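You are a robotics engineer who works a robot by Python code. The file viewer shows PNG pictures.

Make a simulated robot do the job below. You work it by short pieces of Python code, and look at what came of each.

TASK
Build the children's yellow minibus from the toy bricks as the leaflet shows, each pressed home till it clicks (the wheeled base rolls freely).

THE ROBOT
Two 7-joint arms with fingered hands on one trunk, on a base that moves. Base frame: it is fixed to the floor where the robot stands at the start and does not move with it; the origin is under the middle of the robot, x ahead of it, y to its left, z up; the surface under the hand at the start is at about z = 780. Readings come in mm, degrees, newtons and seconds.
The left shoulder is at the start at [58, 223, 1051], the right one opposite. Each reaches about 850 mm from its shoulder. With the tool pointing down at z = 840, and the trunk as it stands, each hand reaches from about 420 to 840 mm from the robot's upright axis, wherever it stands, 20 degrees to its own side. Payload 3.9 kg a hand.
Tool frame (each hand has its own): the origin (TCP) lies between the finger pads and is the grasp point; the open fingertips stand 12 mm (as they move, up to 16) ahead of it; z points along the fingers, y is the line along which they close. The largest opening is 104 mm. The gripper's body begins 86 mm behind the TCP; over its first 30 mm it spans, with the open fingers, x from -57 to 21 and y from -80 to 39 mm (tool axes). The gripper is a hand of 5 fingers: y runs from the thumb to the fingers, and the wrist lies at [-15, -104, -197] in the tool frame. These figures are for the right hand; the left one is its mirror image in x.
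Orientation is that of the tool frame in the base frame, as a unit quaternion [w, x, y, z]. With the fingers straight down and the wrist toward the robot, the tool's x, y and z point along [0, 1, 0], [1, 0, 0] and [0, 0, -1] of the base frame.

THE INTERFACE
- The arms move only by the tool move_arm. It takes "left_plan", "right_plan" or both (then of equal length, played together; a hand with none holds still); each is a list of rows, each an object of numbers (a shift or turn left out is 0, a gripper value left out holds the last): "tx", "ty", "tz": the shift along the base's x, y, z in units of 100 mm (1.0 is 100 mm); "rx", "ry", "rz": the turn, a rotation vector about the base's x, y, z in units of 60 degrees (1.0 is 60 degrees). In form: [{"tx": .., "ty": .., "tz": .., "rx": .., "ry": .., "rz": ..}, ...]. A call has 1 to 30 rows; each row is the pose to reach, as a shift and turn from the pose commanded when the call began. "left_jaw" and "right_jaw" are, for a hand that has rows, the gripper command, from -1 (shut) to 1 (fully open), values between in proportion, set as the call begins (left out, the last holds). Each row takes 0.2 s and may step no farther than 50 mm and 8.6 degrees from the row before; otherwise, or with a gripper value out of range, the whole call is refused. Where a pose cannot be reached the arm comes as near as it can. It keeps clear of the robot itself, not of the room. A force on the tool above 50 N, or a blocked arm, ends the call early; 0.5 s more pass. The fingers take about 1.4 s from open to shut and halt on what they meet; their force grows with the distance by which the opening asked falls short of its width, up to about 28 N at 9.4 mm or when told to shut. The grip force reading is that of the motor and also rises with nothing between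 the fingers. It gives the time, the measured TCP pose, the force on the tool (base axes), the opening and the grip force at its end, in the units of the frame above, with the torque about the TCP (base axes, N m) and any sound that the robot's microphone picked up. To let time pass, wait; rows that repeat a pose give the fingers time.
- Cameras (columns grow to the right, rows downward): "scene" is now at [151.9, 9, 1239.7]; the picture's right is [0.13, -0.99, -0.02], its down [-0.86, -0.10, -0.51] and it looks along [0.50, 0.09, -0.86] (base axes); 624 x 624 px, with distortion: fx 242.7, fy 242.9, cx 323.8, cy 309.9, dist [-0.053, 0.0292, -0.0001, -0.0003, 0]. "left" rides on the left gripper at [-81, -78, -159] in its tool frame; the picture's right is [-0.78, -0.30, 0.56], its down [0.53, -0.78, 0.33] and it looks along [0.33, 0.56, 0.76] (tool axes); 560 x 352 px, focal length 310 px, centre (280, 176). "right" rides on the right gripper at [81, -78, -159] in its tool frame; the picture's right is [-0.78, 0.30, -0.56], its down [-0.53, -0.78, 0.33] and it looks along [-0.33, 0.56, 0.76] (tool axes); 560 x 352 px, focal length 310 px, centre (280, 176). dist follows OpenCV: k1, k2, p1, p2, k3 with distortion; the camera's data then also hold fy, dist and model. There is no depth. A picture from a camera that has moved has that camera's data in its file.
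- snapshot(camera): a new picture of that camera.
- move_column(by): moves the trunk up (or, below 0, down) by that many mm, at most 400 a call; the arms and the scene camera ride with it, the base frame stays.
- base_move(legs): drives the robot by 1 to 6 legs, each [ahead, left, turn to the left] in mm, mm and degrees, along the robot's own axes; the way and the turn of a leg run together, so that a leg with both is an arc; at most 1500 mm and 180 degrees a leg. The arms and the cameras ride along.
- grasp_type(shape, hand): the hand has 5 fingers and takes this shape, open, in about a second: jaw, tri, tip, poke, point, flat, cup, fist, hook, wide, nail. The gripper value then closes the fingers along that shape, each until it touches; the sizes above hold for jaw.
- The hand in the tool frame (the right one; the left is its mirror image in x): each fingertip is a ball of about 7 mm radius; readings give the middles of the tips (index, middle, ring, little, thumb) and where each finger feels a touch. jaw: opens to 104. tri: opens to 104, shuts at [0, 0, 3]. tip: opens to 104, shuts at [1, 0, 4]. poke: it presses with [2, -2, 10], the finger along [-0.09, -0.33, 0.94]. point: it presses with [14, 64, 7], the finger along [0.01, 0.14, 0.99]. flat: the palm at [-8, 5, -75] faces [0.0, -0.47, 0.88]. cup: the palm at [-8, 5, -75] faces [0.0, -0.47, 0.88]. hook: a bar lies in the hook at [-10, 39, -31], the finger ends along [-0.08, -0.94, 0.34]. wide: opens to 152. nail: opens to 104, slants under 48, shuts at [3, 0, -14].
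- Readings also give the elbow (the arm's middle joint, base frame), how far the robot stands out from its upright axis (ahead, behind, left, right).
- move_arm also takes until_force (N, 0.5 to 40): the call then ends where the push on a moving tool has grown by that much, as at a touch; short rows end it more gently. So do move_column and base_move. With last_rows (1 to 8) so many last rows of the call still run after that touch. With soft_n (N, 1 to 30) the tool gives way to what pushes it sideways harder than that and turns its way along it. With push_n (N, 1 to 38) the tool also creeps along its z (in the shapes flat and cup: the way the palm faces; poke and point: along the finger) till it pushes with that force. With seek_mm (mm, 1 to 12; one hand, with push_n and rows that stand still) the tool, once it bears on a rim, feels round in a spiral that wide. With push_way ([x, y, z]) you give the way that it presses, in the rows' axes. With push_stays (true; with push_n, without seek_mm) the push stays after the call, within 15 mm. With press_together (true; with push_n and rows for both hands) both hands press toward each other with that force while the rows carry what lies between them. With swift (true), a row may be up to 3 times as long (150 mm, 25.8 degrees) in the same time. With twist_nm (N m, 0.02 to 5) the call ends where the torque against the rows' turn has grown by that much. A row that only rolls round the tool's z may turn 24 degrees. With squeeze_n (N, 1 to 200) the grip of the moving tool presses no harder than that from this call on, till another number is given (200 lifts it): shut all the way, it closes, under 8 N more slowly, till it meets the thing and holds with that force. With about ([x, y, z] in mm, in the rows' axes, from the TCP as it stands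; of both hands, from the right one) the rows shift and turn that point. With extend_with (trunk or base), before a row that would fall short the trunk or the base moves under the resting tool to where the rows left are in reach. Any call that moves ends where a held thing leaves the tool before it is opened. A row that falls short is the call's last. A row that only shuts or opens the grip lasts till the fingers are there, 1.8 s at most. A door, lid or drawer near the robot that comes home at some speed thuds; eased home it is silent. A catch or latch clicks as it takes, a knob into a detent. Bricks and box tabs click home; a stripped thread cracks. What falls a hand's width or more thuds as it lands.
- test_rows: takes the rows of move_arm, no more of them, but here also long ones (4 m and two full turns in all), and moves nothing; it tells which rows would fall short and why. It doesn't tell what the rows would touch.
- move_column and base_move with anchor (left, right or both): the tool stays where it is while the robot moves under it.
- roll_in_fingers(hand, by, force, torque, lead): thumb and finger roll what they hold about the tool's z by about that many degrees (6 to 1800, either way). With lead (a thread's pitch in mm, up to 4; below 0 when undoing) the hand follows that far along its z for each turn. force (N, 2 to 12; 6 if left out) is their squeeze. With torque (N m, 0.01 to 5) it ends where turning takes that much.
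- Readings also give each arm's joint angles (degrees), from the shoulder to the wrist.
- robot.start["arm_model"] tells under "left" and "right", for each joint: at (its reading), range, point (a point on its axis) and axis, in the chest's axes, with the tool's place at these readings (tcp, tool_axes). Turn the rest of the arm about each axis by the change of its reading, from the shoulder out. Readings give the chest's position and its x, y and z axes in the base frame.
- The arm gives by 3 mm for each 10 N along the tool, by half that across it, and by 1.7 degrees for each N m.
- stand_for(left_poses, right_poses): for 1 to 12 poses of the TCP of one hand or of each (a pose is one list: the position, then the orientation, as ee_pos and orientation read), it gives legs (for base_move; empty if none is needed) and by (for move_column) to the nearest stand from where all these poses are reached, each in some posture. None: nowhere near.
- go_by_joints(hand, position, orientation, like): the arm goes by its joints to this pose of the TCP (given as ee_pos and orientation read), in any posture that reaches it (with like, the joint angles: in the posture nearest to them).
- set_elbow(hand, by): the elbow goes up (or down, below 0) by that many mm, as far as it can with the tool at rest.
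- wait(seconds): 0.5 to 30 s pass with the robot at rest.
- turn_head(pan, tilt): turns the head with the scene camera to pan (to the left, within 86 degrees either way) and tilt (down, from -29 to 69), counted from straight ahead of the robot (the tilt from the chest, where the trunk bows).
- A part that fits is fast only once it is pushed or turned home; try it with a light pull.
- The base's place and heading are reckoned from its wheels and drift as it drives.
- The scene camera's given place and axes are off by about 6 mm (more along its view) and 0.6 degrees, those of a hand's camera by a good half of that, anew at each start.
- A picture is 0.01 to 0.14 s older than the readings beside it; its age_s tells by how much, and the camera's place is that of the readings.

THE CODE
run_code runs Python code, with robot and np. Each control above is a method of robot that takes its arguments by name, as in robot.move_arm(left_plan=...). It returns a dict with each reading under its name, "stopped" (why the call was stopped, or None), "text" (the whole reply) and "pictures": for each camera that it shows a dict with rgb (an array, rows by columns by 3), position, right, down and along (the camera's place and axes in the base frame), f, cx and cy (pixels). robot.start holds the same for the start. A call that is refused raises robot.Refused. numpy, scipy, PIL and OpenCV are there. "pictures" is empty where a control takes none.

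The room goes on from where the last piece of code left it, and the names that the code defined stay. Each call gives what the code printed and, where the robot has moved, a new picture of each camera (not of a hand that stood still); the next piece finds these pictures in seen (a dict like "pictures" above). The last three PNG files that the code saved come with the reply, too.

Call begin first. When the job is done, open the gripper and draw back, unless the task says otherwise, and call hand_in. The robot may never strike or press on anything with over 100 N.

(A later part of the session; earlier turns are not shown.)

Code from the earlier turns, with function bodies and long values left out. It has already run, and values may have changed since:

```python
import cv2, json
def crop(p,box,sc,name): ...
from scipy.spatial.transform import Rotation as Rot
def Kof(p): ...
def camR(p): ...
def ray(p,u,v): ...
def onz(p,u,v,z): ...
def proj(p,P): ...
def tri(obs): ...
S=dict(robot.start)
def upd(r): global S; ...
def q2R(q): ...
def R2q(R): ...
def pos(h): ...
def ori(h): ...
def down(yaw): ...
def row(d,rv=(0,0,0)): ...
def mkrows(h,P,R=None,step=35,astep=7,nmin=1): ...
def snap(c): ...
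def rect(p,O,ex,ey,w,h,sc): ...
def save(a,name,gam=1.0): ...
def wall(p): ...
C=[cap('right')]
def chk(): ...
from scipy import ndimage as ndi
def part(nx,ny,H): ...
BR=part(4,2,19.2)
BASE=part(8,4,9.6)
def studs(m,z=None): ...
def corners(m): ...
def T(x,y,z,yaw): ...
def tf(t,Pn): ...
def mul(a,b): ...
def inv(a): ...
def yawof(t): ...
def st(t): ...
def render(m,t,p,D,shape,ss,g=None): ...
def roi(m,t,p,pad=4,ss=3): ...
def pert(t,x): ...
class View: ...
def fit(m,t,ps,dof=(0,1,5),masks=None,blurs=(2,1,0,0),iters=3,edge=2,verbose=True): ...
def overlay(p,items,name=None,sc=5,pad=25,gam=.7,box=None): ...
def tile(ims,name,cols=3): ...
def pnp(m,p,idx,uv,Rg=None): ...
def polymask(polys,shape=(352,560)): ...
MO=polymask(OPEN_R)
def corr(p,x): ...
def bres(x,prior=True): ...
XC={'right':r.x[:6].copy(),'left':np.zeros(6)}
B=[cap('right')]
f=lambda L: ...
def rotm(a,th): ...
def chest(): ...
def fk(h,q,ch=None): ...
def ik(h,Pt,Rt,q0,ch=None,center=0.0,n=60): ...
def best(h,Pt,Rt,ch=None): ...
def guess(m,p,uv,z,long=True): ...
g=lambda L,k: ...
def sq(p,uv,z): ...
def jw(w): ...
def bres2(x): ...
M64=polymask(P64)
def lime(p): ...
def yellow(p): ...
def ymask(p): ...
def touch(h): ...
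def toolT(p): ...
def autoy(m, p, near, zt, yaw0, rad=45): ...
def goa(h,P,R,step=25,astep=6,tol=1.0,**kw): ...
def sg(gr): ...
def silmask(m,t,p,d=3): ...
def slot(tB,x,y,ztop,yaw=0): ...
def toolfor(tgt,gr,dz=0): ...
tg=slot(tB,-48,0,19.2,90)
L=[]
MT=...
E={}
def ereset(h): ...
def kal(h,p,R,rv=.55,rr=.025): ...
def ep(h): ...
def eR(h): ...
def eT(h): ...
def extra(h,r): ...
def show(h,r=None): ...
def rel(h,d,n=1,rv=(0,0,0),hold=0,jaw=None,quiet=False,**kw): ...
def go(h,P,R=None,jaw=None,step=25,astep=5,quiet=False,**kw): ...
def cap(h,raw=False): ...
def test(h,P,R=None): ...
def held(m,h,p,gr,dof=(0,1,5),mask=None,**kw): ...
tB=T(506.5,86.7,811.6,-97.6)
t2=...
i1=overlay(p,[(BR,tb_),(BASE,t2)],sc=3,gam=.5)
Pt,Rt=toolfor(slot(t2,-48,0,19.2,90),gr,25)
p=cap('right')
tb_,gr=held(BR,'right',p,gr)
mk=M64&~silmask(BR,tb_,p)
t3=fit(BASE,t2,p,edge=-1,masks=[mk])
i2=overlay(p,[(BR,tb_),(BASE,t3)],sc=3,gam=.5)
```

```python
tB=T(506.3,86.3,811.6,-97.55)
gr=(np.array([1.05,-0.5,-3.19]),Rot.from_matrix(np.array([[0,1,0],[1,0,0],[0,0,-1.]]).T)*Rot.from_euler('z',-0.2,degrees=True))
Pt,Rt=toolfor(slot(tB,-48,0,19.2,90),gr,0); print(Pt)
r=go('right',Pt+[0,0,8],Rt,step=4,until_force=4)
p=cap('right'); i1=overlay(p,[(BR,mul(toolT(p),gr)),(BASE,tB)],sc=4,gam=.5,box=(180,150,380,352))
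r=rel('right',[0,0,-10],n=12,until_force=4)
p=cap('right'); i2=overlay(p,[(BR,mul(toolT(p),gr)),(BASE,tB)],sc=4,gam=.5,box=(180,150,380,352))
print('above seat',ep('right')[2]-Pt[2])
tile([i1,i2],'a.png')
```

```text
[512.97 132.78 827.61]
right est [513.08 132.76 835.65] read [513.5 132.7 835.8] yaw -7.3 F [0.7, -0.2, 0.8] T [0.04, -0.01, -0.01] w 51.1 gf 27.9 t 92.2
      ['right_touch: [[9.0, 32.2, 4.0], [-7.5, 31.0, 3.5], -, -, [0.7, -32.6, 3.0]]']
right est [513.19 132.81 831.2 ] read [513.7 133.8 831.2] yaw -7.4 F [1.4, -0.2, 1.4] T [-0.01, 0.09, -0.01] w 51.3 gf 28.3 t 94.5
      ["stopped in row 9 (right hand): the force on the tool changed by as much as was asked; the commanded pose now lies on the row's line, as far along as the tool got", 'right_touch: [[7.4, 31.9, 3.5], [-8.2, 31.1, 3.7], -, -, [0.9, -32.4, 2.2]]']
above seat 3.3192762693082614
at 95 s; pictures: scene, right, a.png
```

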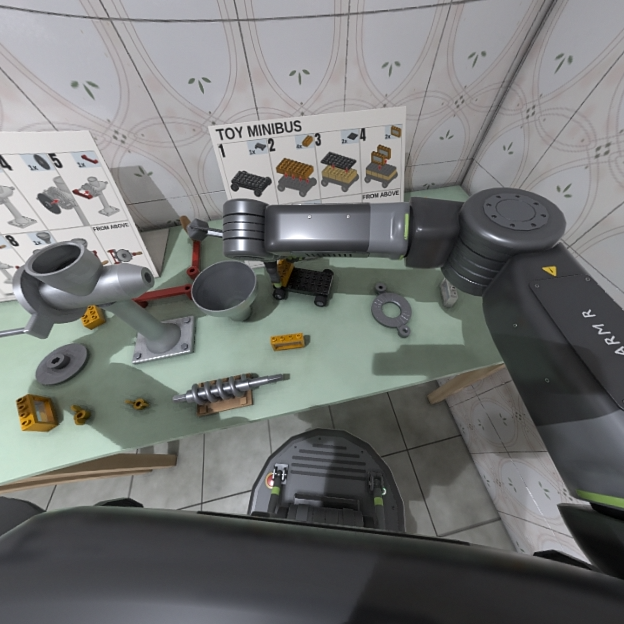

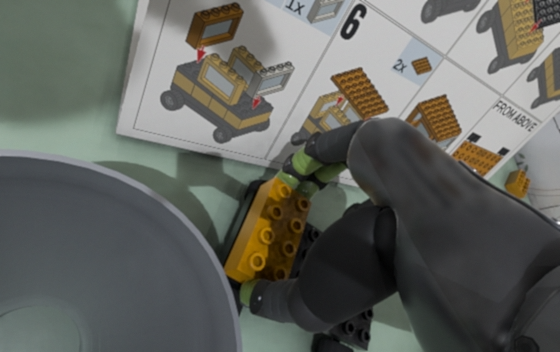

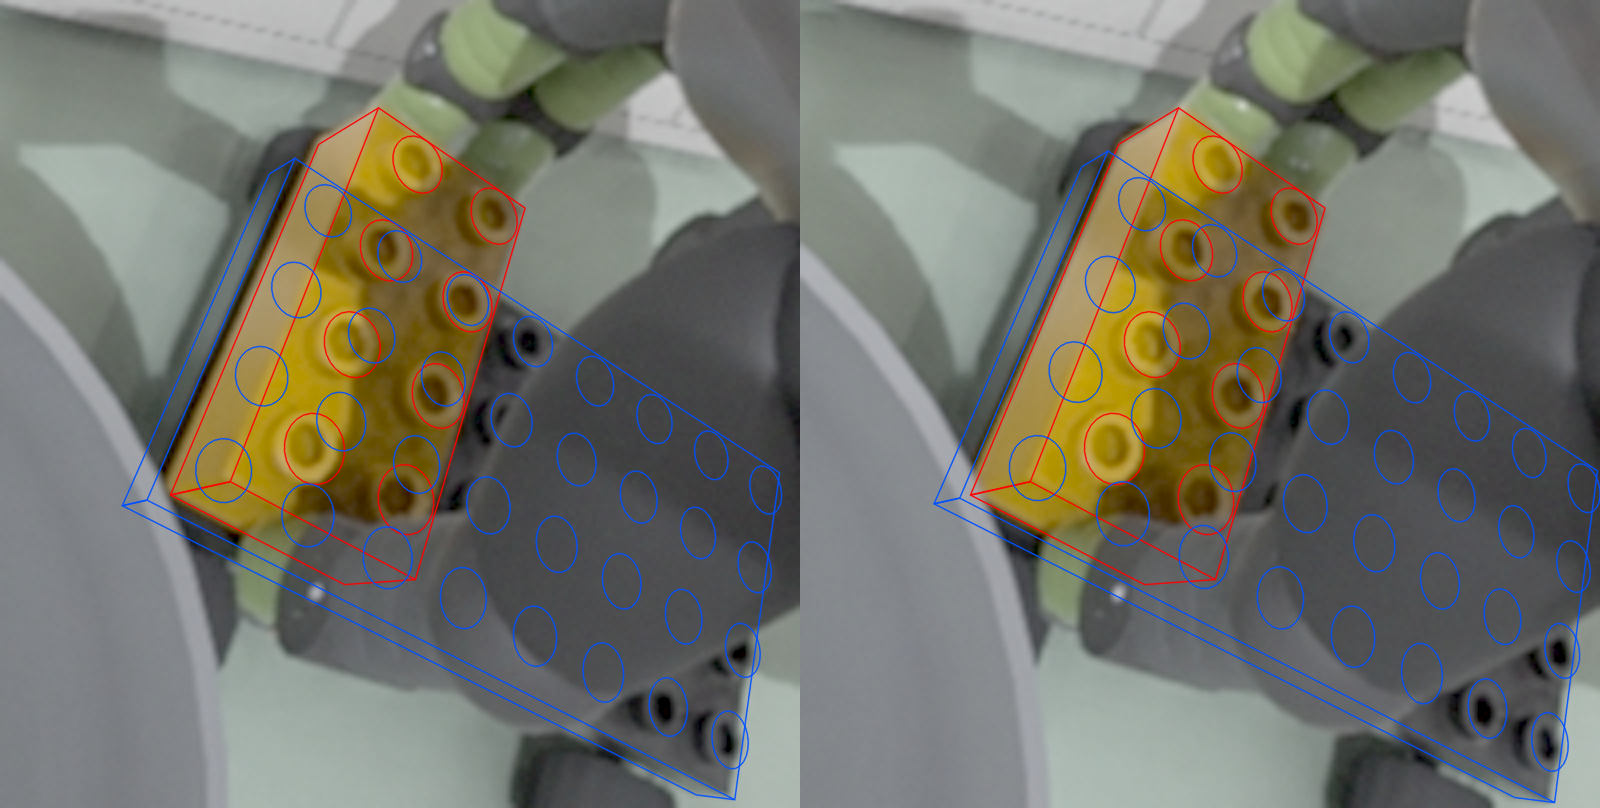

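```python
def press(h,fmax=28,step=1.5,nmax=10):
    tot=0; clicked=False
    for k in range(nmax):
        r=upd(robot.move_arm(**{h+'_plan':[row([0,0,-step])]*3})); tot+=step
        x=extra(h,r); print('%.1f'%tot,pos(h),S[h+'_force'],S[h+'_ft_torque'],S[h+'_grip_width'],x)
        if any('click' in l for l in x): clicked=True; break
        if r['stopped'] or S[h+'_force'][2]>fmax: break
    E[h]['p'][2]-=tot
    return clicked,tot
print(press('right',fmax=24))
p=cap('right',raw=True); overlay(p,[(BR,mul(toolT(p),gr)),(BASE,tB)],'a.png',sc=4,gam=.5,box=(180,150,380,352))
```

```text
1.5 [513.7 133.7 831. ] [0.0, 0.0, 3.4] [0.03, 0.11, -0.02] 51.3 ['right_touch: [[8.1, 31.5, 3.4], [-8.0, 30.8, 4.4], -, -, [1.1, -31.6, 2.8]]']
3.0 [513.8 133.7 830.7] [-0.4, 0.6, 5.9] [0.03, 0.11, -0.04] 51.1 ['right_touch: [[9.2, 31.1, 3.9], [-8.8, 31.5, 4.1], -, -, [-0.5, -31.9, 2.5]]']
4.5 [513.2 132.3 830.6] [-0.7, -0.1, 8.7] [0.01, 0.13, 0.01] 51.1 ['right_touch: [[8.1, 31.3, 3.6], [-7.9, 32.1, 3.5], -, -, [-0.1, -31.9, 3.5]]']
6.0 [513.2 132.6 830.3] [-0.7, 0.2, 12.4] [0.03, 0.14, 0.01] 50.9 ['right_touch: [[8.7, 31.5, 3.5], [-8.2, 31.6, 3.5], -, -, [0.2, -32.3, 3.1]]']
7.5 [515.2 132.6 830.1] [-1.0, 0.0, 14.9] [0.03, 0.12, 0.04] 50.9 ['right_touch: [[8.8, 30.9, 4.3], [-8.0, 31.5, 4.4], -, -, [-0.1, -31.4, 3.1]]']
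9.0 [515.  132.2 829.9] [1.0, -0.6, 15.4] [0.02, 0.15, 0.03] 50.7 ['right_touch: [[9.5, 32.0, 4.6], [-7.9, 32.6, 4.7], -, -, [0.3, -31.9, 2.8]]']
10.5 [515.2 132.8 829.8] [0.5, 0.0, 17.9] [0.0, 0.16, 0.05] 50.7 ['right_touch: [[8.4, 31.9, 4.1], [-7.1, 31.3, 3.2], -, -, [0.0, -31.6, 3.4]]']
12.0 [514.8 132.1 829.9] [-1.0, 0.5, 21.1] [0.02, 0.17, 0.04] 50.6 ['right_touch: [[9.3, 30.8, 3.7], [-7.8, 30.5, 3.1], -, -, [-0.1, -32.0, 2.8]]']
13.5 [514.6 131.8 829.7] [1.0, 0.2, 23.6] [0.01, 0.15, 0.09] 50.6 ['right_touch: [[8.9, 31.6, 3.6], [-8.0, 32.1, 3.8], -, -, [0.2, -31.8, 3.7]]']
15.0 [513.7 133.4 829.4] [1.0, -0.2, 24.5] [0.03, 0.1, 0.04] 50.6 ['right_touch: [[9.3, 31.6, 3.8], [-8.4, 31.3, 4.1], -, -, [1.0, -31.8, 2.8]]']
(False, 15.0)
at 102 s; pictures: scene, a.png
```

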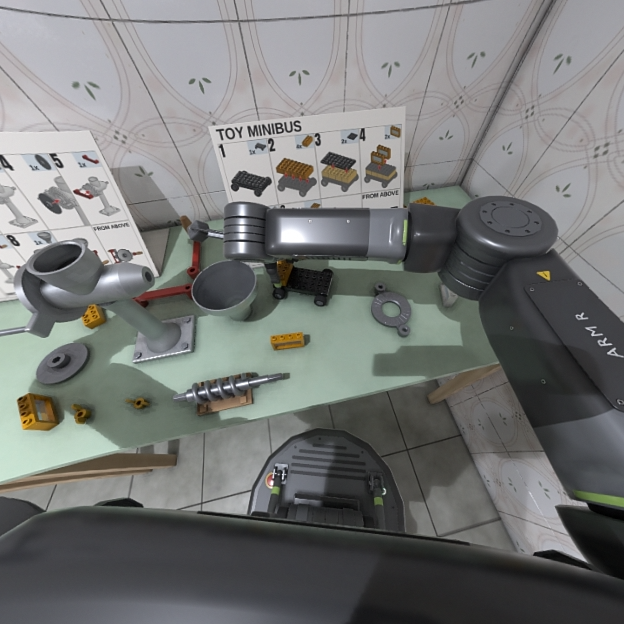

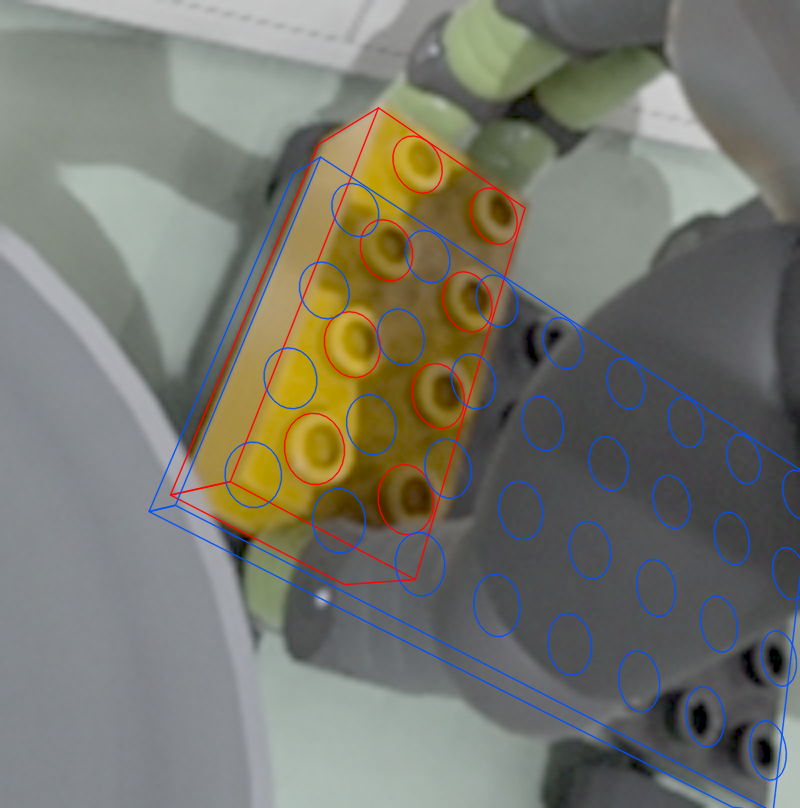

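```python
print(S['right_orientation'],ori('right').as_matrix())
print(press('right',fmax=34,nmax=7))
p=cap('right',raw=True); overlay(p,[(BR,mul(toolT(p),gr)),(BASE,tB)],'a.png',sc=4,gam=.5,box=(180,150,380,352)); print(S['text'])
```

```text
[0.0, 0.751, 0.66, 0.006] [[ 0.13  0.99  0.01]
 [ 0.99 -0.13  0.01]
 [ 0.01  0.01 -1.  ]]
1.5 [513.6 133.1 829.1] [1.5, 1.1, 26.2] [0.01, 0.04, 0.04] 50.6 ['right_touch: [[8.7, 31.9, 3.7], [-7.5, 30.8, 3.4], -, -, [0.5, -31.4, 2.5]]']
3.0 [513.4 132.9 828.8] [1.3, 0.0, 29.0] [0.01, -0.01, 0.08] 50.6 ['right_touch: [[8.6, 30.9, 4.1], [-8.1, 31.8, 3.6], -, -, [0.7, -31.8, 3.8]]']
4.5 [514.5 133.3 827.1] [0.9, 0.3, 29.7] [0.0, -0.05, 0.08] 50.7 ['right_touch: [[8.7, 31.1, 4.1], [-8.7, 31.2, 3.0], -, -, [0.1, -31.6, 2.9]]']
6.0 [514.5 135.  826.7] [0.9, 0.3, 30.7] [-0.02, -0.06, 0.06] 50.7 ['right_touch: [[8.7, 30.7, 3.7], [-8.0, 30.9, 3.3], -, -, [-0.2, -32.7, 2.8]]']
7.5 [515.6 134.  826.7] [-0.3, 0.8, 30.0] [-0.02, -0.03, 0.07] 50.7 ['right_touch: [[9.0, 31.0, 3.9], [-7.3, 31.4, 3.2], -, -, [0.2, -33.5, 3.7]]']
9.0 [513.9 134.  825. ] [1.3, -0.2, 32.4] [-0.05, -0.04, -0.01] 50.7 ['right_touch: [[8.5, 31.2, 4.6], [-8.8, 31.0, 3.2], -, -, [0.0, -33.1, 3.1]]']
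10.5 [513.7 133.7 819.8] [0.3, -1.3, 24.5] [0.1, 0.27, 0.06] 50.7 ['right_touch: [[9.0, 31.7, 4.4], [-8.1, 31.4, 3.2], -, -, [1.8, -35.2, 5.1]]']
(False, 10.5)
time_s: 107.4
left_ee_pos: [398.6, 401.2, 1133.4]
left_orientation: [0.002, 0.573, 0.82, -0.001]
left_force: [0.5, -0.2, -1.3]
left_mean force: [0.55, -0.19, 0.06]
left_ft_torque: [0.0, -0.02, 0.04]
left_grip_width: 103.7
left_gripper_force: 0.0
left_shape: jaw
left_fingertips: [[-5.8, 58.1, 3.3], [10.8, 59.0, 4.5], [28.2, 60.2, -0.3], [43.3, 57.0, -19.7], [0.4, -59.4, 1.8]]
left_joint angles: [134.1, 73.9, -72.0, 109.0, 85.1, -112.9, 48.8]
left_elbow: [141.7, 530.3, 1117.5]
right_ee_pos: [513.7, 133.7, 819.8]
right_orientation: [-0.002, 0.75, 0.661, 0.006]
right_force: [0.3, -1.3, 24.5]
right_mean force: [0.93, -0.5, 23.98]
right_ft_torque: [0.1, 0.27, 0.06]
right_grip_width: 50.7
right_gripper_force: 28.1
right_shape: tri
right_fingertips: [[8.8, 35.3, 3.3], [-8.1, 34.9, 3.4], [-25.8, -4.9, -65.8], [-36.5, -5.4, -69.6], [0.5, -37.5, 2.7]]
right_touch: [[9.0, 31.7, 4.4], [-8.1, 31.4, 3.2], -, -, [1.8, -35.2, 5.1]]
right_joint angles: [96.1, -5.2, -92.4, 83.4, 49.6, -91.2, 96.7]
right_elbow: [380.9, -174.2, 1029.6]
right joints allow a turn about the tool's z of: [50.0, -150.0]
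trunk travel left (down, up): [-175.0, 216.0]
robot x, y, heading: [1.9, -2.2, -0.2]
stands out: [581.0, 425.0, 604.0, 281.0]
chest position: [18.0, 1.4, 1056.7]
chest axes: [[0.9862, -0.0003, -0.1655], [0.0, 1.0, -0.0018], [0.1655, 0.0018, 0.9862]]
head pan, tilt: [4.9, 48.1]
at 108 s; pictures: scene, right, a.png
```

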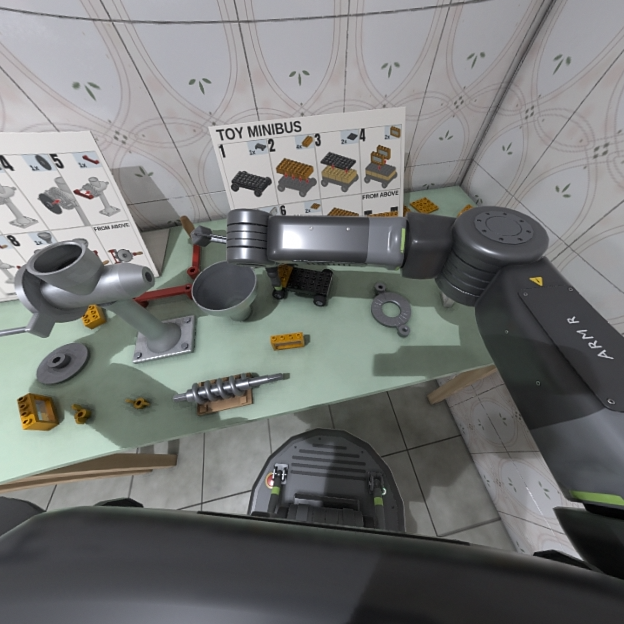

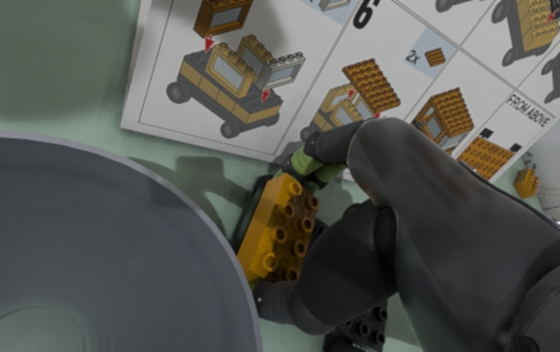

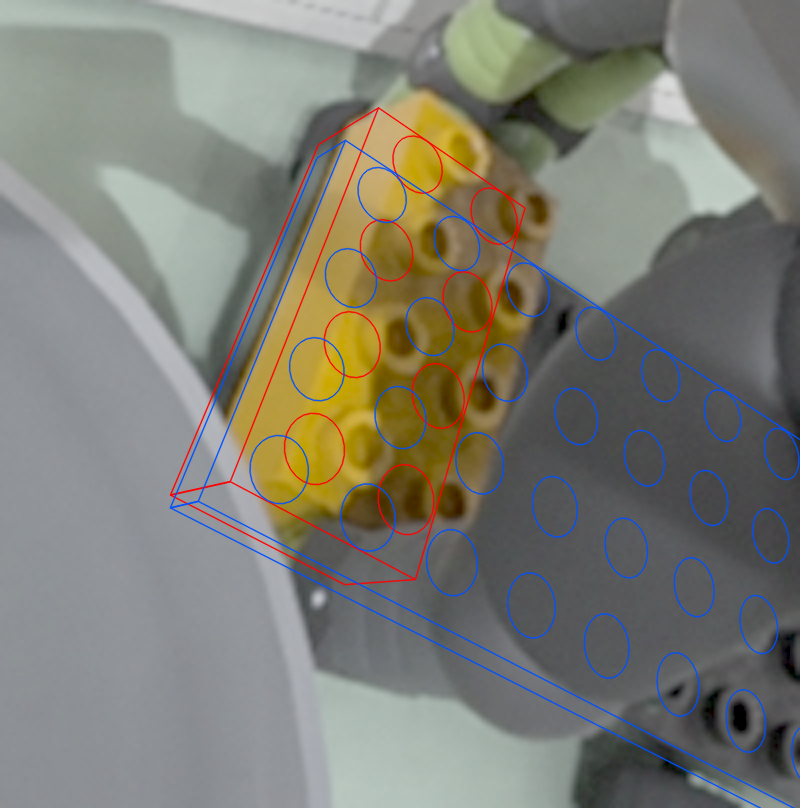

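```python
print(ep('right'))
for k in range(8):
    r=upd(robot.move_arm(right_plan=[row([0,0,2.0])]*3)); E['right']['p'][2]+=2
    print(pos('right'),S['right_force'],S['right_ft_torque'],extra('right',r))
    if S['right_force'][2]<2.5: break
print(ep('right'))
p=cap('right',raw=True); overlay(p,[(BR,slot(tB,-48,0,19.2,90)),(BASE,tB)],'a.png',sc=4,gam=.5,box=(180,150,400,352))
ps=cap('scene'); crop(ps,(240,230,360,330),8,'b.png')
```

```text
[513.18 132.62 805.43]
[513.6 133.6 819.8] [1.8, -0.2, 21.5] [0.11, 0.17, 0.05] ['right_touch: [[9.6, 31.1, 4.6], [-8.6, 31.2, 3.1], -, -, [1.9, -33.5, 4.6]]']
[513.6 133.3 819.9] [2.0, 0.5, 18.5] [0.04, 0.09, 0.03] ['right_touch: [[8.3, 30.6, 3.8], [-7.5, 30.5, 3.4], -, -, [0.9, -34.1, 4.5]]']
[513.6 133.4 820. ] [0.3, -0.1, 15.0] [0.02, 0.0, 0.02] ['right_touch: [[9.1, 30.7, 4.2], [-7.5, 30.3, 2.6], -, -, [0.9, -33.1, 3.7]]']
[513.7 133.7 820.2] [0.0, 1.4, 11.9] [0.0, -0.04, 0.04] ['right_touch: [[8.9, 31.1, 4.0], [-7.7, 30.8, 2.9], -, -, [1.9, -33.2, 3.4]]']
[514.1 132.6 819.4] [1.2, 0.5, 10.6] [0.02, -0.07, 0.08] ['right_touch: [[9.0, 30.3, 4.0], [-7.3, 30.6, 2.2], -, -, [1.0, -33.1, 2.7]]']
[514.2 132.7 819.8] [0.4, 0.1, 5.9] [-0.03, -0.06, 0.05] ['right_touch: [[9.8, 31.1, 3.7], [-8.0, 30.7, 2.2], -, -, [1.4, -33.5, 3.4]]']
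[513.2 132.9 820.7] [1.2, -0.1, 2.4] [-0.03, -0.09, 0.0] ['right_touch: [[8.7, 29.9, 4.5], [-8.0, 30.3, 3.7], -, -, [0.5, -32.2, 3.5]]']
[513.18 132.62 819.43]
at 113 s; pictures: scene, a.png, b.png
```

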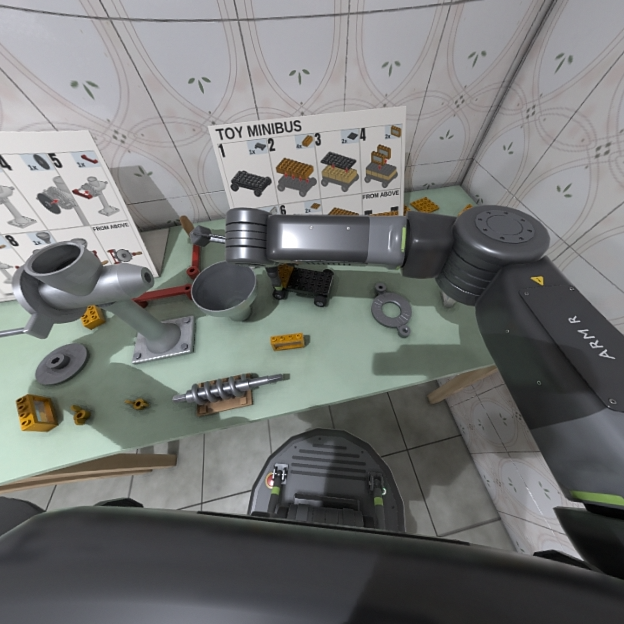

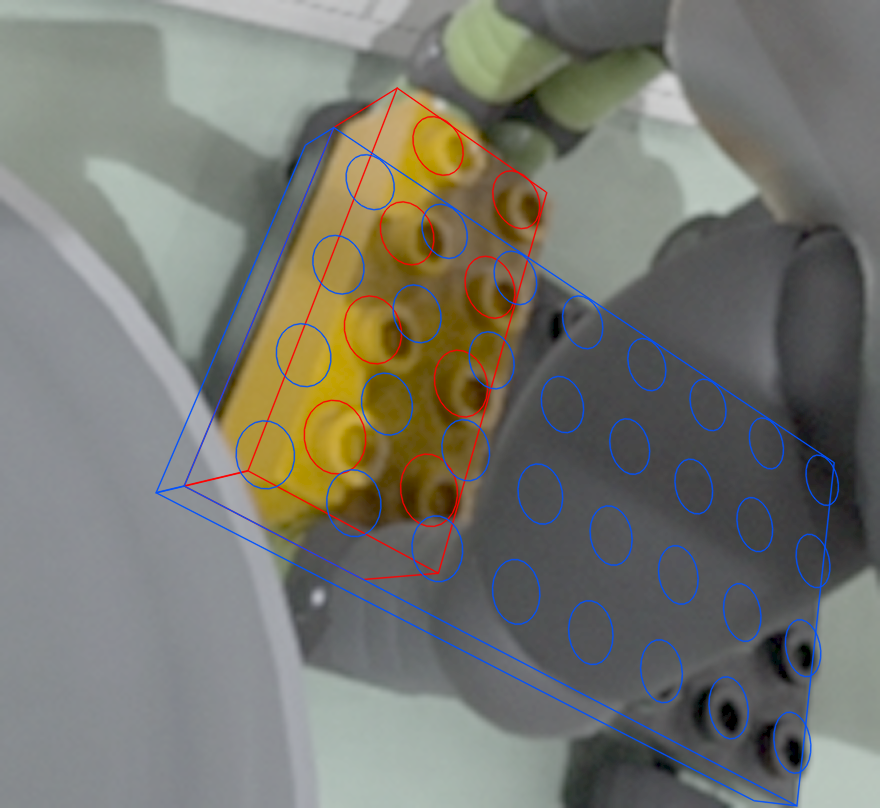

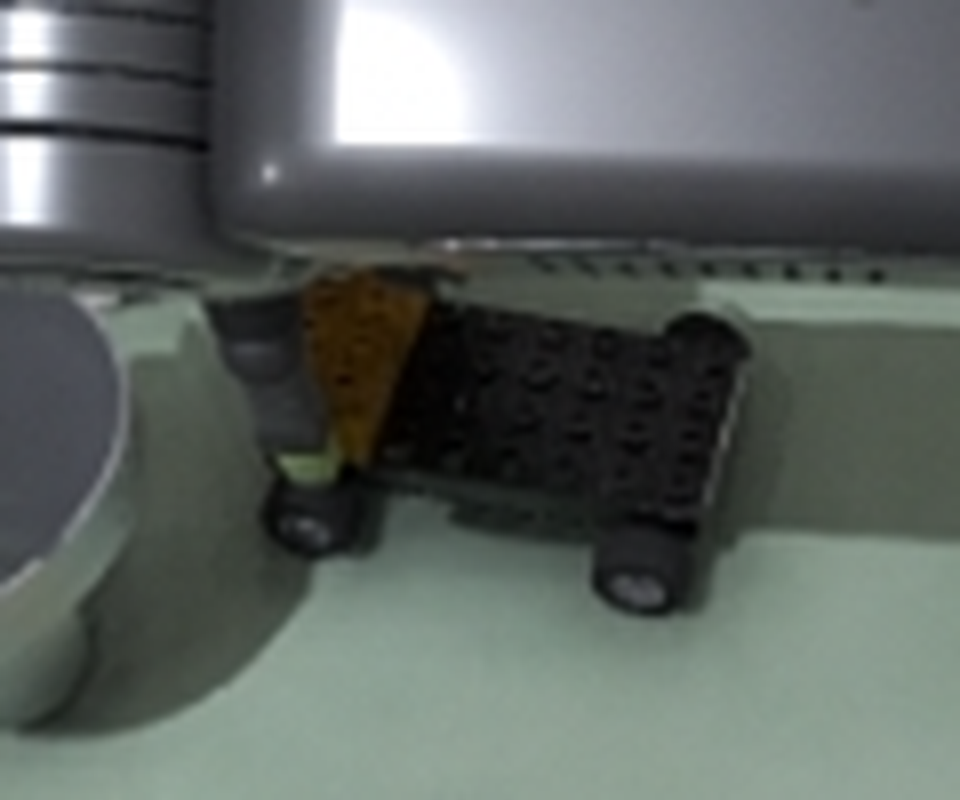

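```python
rel('right',[0,0,1.5],n=1)
rel('right',[0,0,0],hold=3,jaw=jw(80))
rel('right',[0,0,45],n=8)
go('right',[495,75,872],down(-7.5),step=12)
V=[cap('right')]
go('right',[520,70,860],down(40),step=12)
V.append(cap('right'))
t=slot(tB,-48,0,23,90)
for p in V: p['mb']=M64&MO&~ndi.binary_dilation(yellow(p),iterations=3)
tB1=fit(BASE,tB,V,masks=[p['mb'] for p in V],edge=-1,dof=(0,1,2,5))
t=fit(BR,t,V,masks=[ymask(p) for p in V],dof=range(6))
print('rel',st(mul(inv(tB1),t)))
tile([overlay(p,[(BR,t),(BASE,tB1)],sc=4,gam=.55,pad=10) for p in V],'a.png')
tile([overlay(p,[(BR,t)],sc=7,gam=.55,pad=15) for p in V],'b.png')
```

```text
right est [513.52 132.72 820.95] read [515.1 133.2 821. ] yaw -7.4 F [0.5, -0.1, 1.2] T [-0.01, -0.06, -0.03] w 50.8 gf 27.6 t 113.2
      ['right_touch: [[7.8, 30.2, 3.8], [-7.4, 31.0, 2.3], -, -, [1.2, -32.2, 2.6]]']
right est [513.52 132.72 820.95] read [514.8 133.4 820.7] yaw -7.4 F [1.0, -0.8, 0.0] T [0.03, 0.02, -0.01] w 80.8 gf 0.0 t 115.2
right est [513.4  132.9  866.12] read [513.  133.5 866.5] yaw -7.4 F [-0.5, 0.1, 1.0] T [0.0, -0.01, -0.01] w 80.8 gf 0.0 t 117.3
right est [494.83  75.03 871.68] read [494.4  75.1 871. ] yaw -7.4 F [0.2, 0.2, 0.3] T [0.0, 0.0, 0.01] w 80.8 gf 0.0 t 119.0
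right est [520.4   69.08 861.19] read [520.6  68.6 861.8] yaw 40.0 F [-0.3, -0.7, -0.1] T [-0.01, 0.02, -0.02] w 80.8 gf 0.1 t 121.4
fit p=[506.62  87.58 812.22] yaw=-97.75 up=[ 0. -0.] q ['0.82', '0.53']
fit p=[514.   132.44 829.4 ] yaw=-8.07 up=[-2.62 -4.05] q ['0.74', '0.42']
rel p=[-45.45   1.27  17.18] yaw=89.68 up=[ 4.37 -2.05]
at 121 s; pictures: scene, right, a.png, b.png
```

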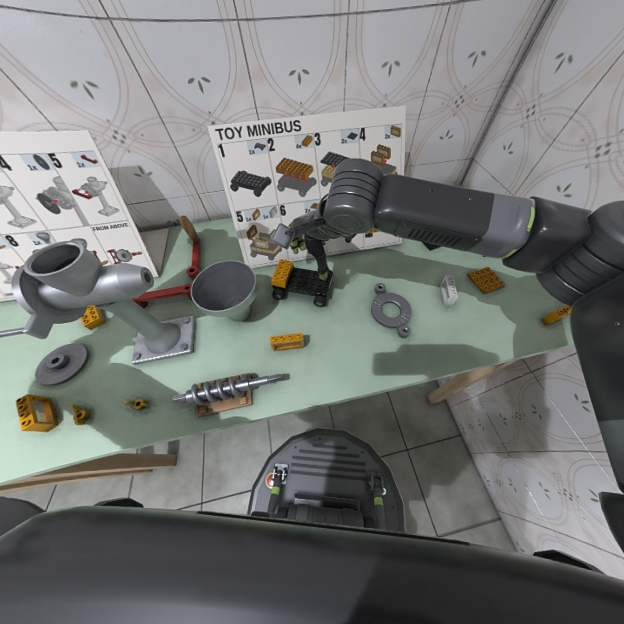

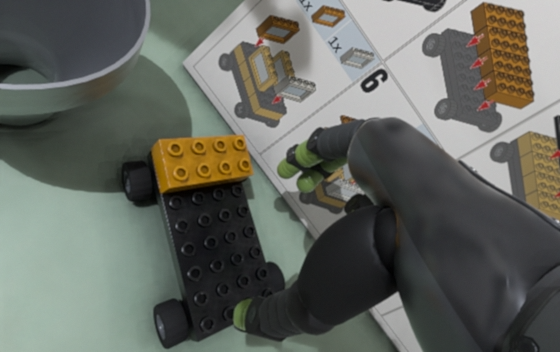

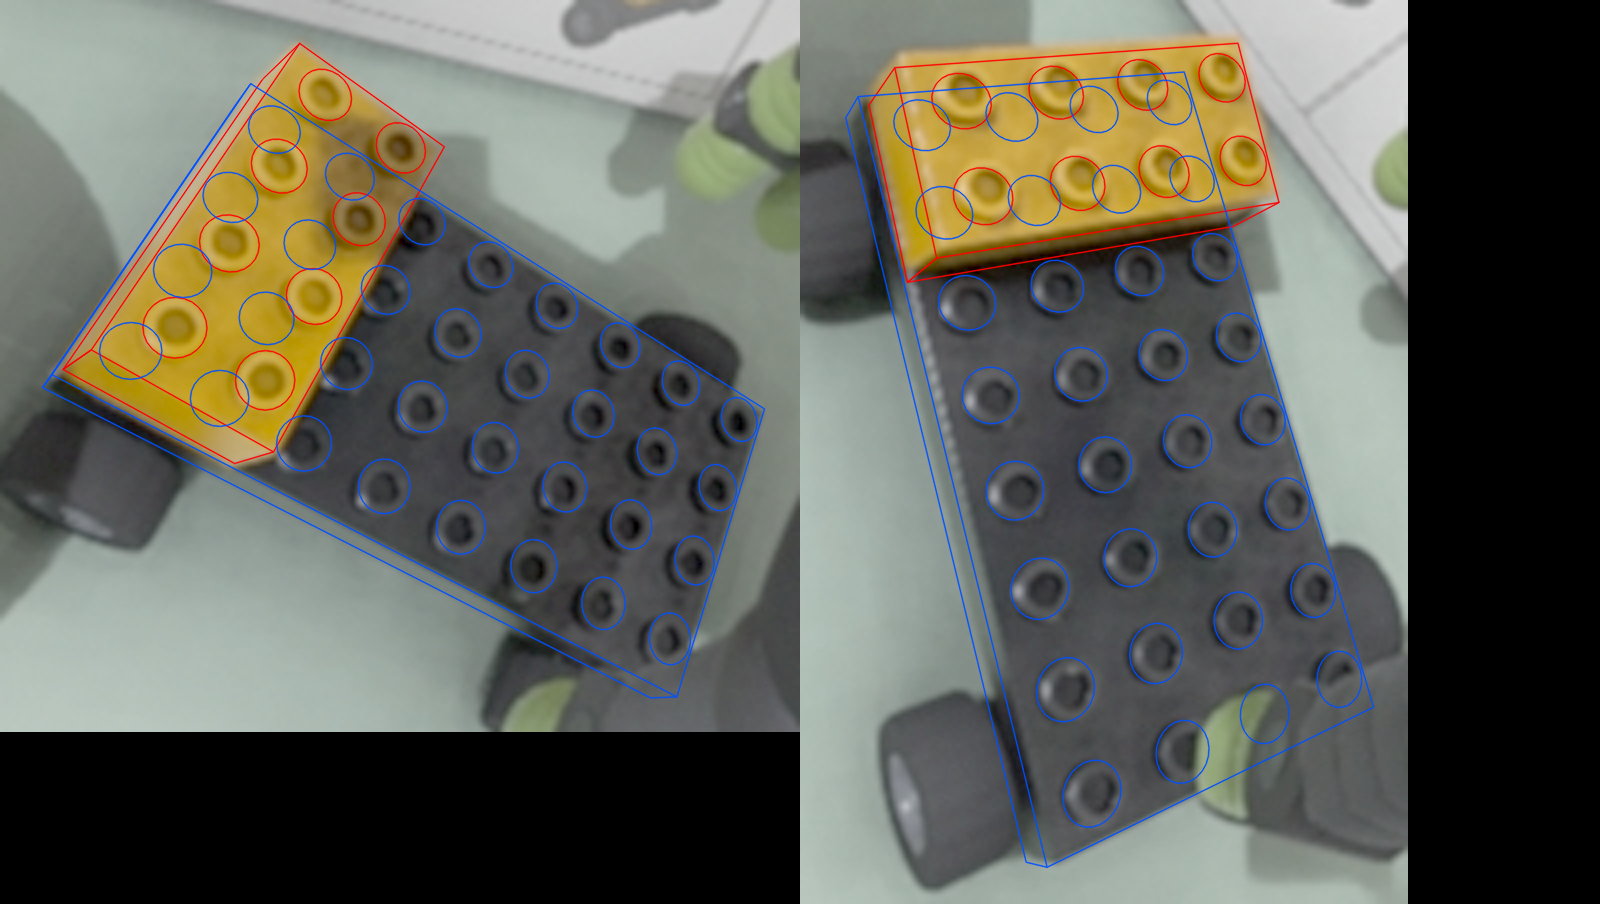

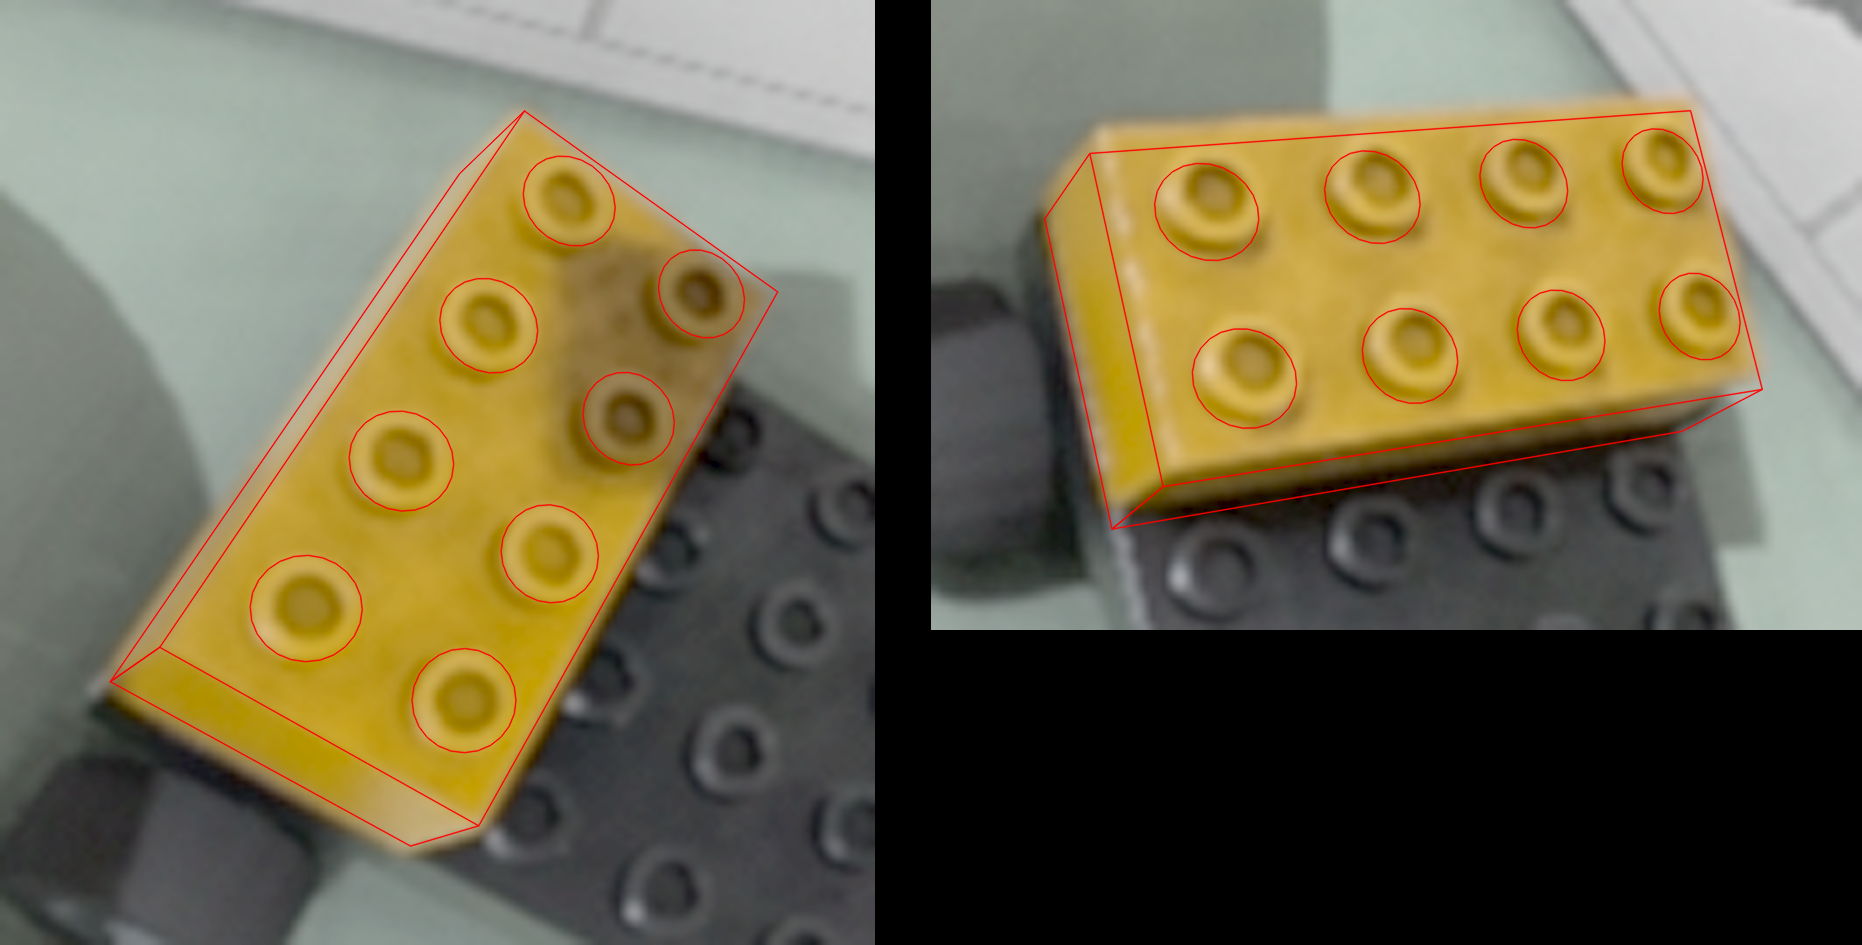

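```python
def rebase(p,tfit,tref):
    c=mul(mul(tref,inv(tfit)),(p['position'],Rot.from_matrix(camR(p)))); q=dict(p); q['position']=c[0]; q['right'],q['down'],q['along']=c[1].as_matrix().T; return q
V2=[]
for p in V:
    t1=fit(BASE,tB,p,masks=[p['mb']],edge=-1,dof=(0,1,2,5),iters=5)
    V2.append(rebase(p,t1,T(0,0,0,0)))
    for z in (19.2,21.5,23.7):
        t=fit(BR,T(-48,0,z,90),V2[-1],masks=[ymask(p)],iters=5)
t=fit(BR,T(-48,0,22,90),V2,masks=[ymask(p) for p in V],dof=(0,1,2,5),iters=5)
t=fit(BR,t,V2,masks=[ymask(p) for p in V],dof=range(6),iters=5)
tile([overlay(p,[(BR,t)],sc=7,gam=.55,pad=15) for p in V2],'b.png')
```

```text
fit p=[506.55  87.12 810.94] yaw=-97.99 up=[ 0. -0.] q ['0.85']
fit p=[-45.73   0.65  19.2 ] yaw=89.46 up=[0. 0.] q ['0.64']
fit p=[-45.93  -0.39  21.5 ] yaw=89.47 up=[0. 0.] q ['0.63']
fit p=[-46.12  -1.34  23.7 ] yaw=89.35 up=[0. 0.] q ['0.62']
fit p=[507.1   87.31 812.42] yaw=-97.39 up=[ 0. -0.] q ['0.74']
fit p=[-45.82   0.87  19.2 ] yaw=89.18 up=[0. 0.] q ['0.64']
fit p=[-45.15  -0.24  21.5 ] yaw=89.25 up=[0. 0.] q ['0.65']
fit p=[-49.94   1.07  23.7 ] yaw=89.39 up=[0. 0.] q ['0.26']
fit p=[-45.67   0.32  20.01] yaw=89.34 up=[0. 0.] q ['0.64', '0.63']
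fit p=[-46.13   0.37  20.17] yaw=89.79 up=[ 5.33 -0.71] q ['0.72', '0.69']
at 121 s; pictures: b.png
```

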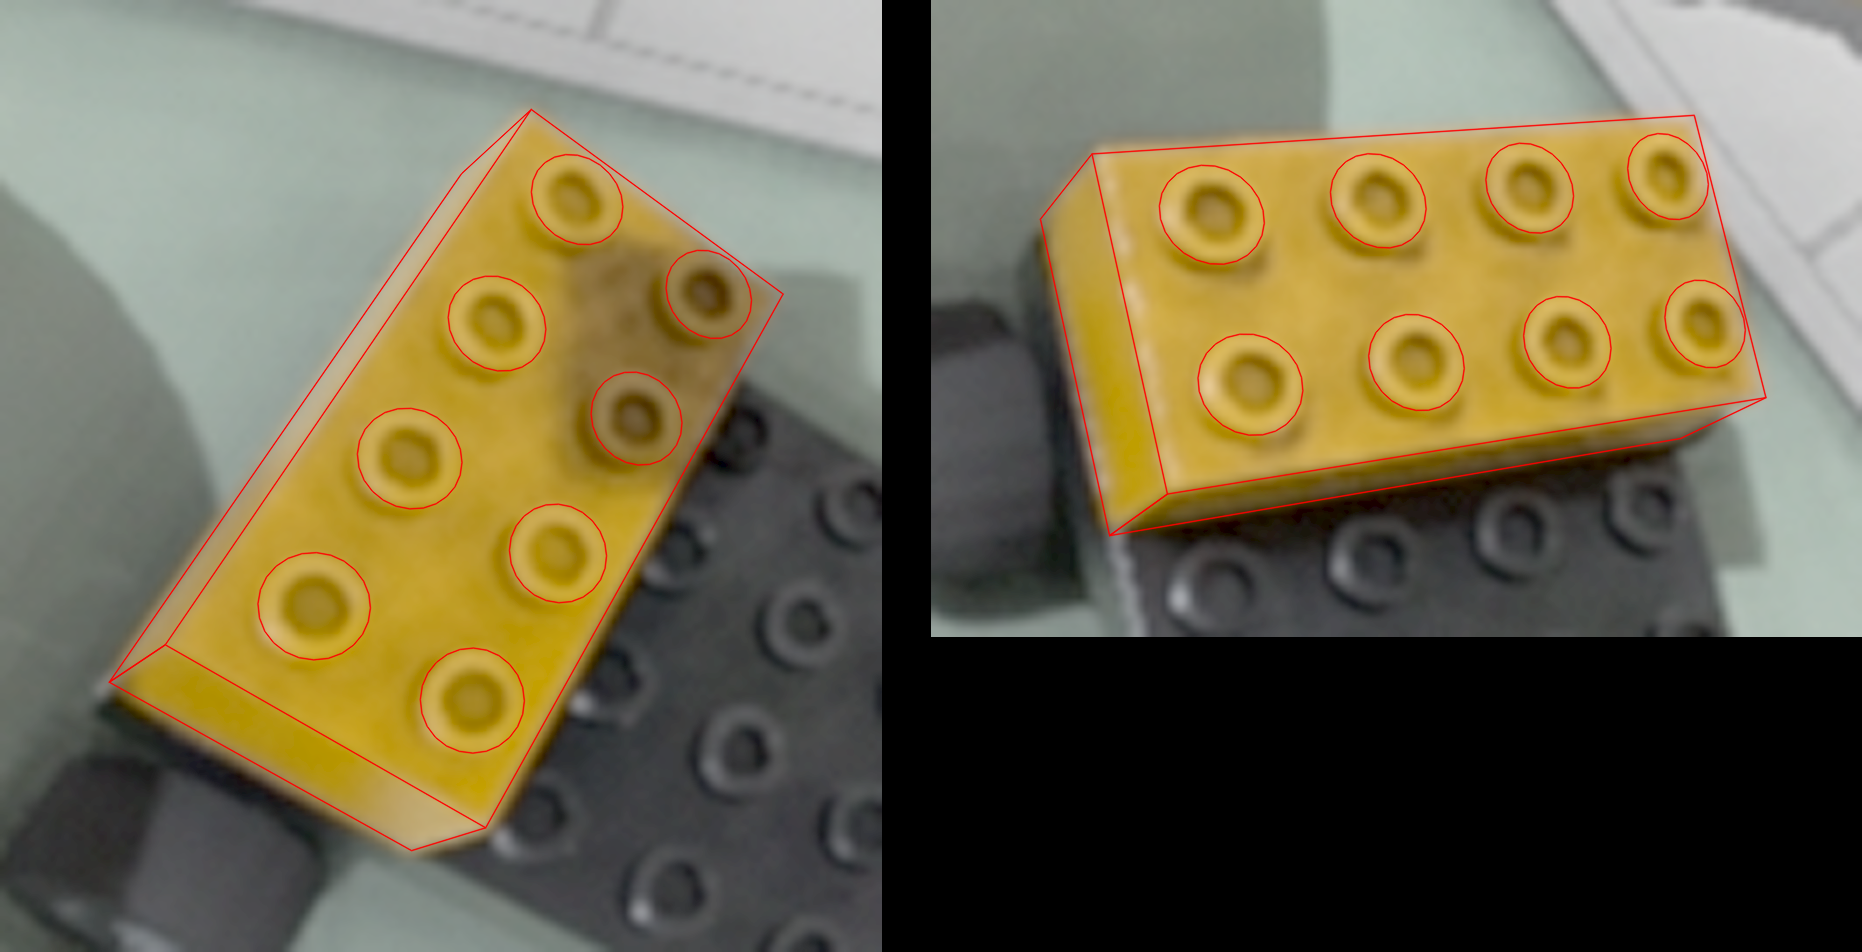

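```python
def onplane(p,u,v,n,d):
    r=ray(p,u,v); o=p['position']; n=np.array(n,float); return o+r*(d-o@n)/(r@n)
for yy in (-48,-50,-52): print(yy,onplane(V2[1],160,329,[0,1,0],yy),onplane(V2[1],125,181,[0,1,0],yy))
tB=T(506.7,87.2,811.7,-97.7)
go('right',[505,90,880],down(-7.7))
r=upd(robot.grasp_type(shape='poke',hand='right')); print(S['right_fingertips'])
rel('right',[0,0,0],hold=2)
PK=np.array([2,-2,10.])
tgt=tf(tB,[-48,0,19.2+1+4.5]); Rt=down(-7.7)
go('right',tgt-Rt.apply(PK)+[0,0,15],Rt,step=10,until_force=4)
p=cap('right'); im=overlay(p,[(BR,mul(tB,t))],sc=4,gam=.6,box=(170,120,400,352)); save(im,'a.png'); print(proj(p,tf(eT('right'),PK)),S['right_fingertips'])
```

```text
-48 [ 49.49 -48.   -11.05] [-47.92 -48.   -12.13]
-50 [ 48.19 -50.    -2.02] [-45.18 -50.    -3.06]
-52 [ 46.89 -52.     7.  ] [-42.44 -52.     6.01]
right est [505.2   90.61 880.  ] read [505.3  90.9 880. ] yaw -7.7 F [-0.1, -0.7, 1.0] T [0.02, -0.02, 0.04] w 80.8 gf 0.1 t 123.9
[[2.3, 4.7, 3.2], [-8.7, -3.2, -44.3], [-25.8, -7.2, -51.3], [-38.9, -9.4, -54.9], [10.7, 0.3, -38.8]]
right est [505.2   90.61 880.  ] read [505.4  90.5 879.6] yaw -7.7 F [-0.4, 0.9, 0.3] T [-0.01, 0.02, -0.02] w 0.1 gf 0.0 t 126.5
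right est [514.2  133.31 861.09] read [513.4 134.3 860.7] yaw -7.6 F [-0.5, -0.1, 0.0] T [0.0, 0.0, 0.01] w 0.1 gf 0.1 t 128.8
[[265.08 236.96]] [[2.9, 0.7, 3.0], [-9.0, -4.1, -46.7], [-25.1, -7.9, -55.2], [-37.1, -8.9, -61.6], [5.9, -1.9, -41.1]]
at 129 s; pictures: scene, right, a.png
```

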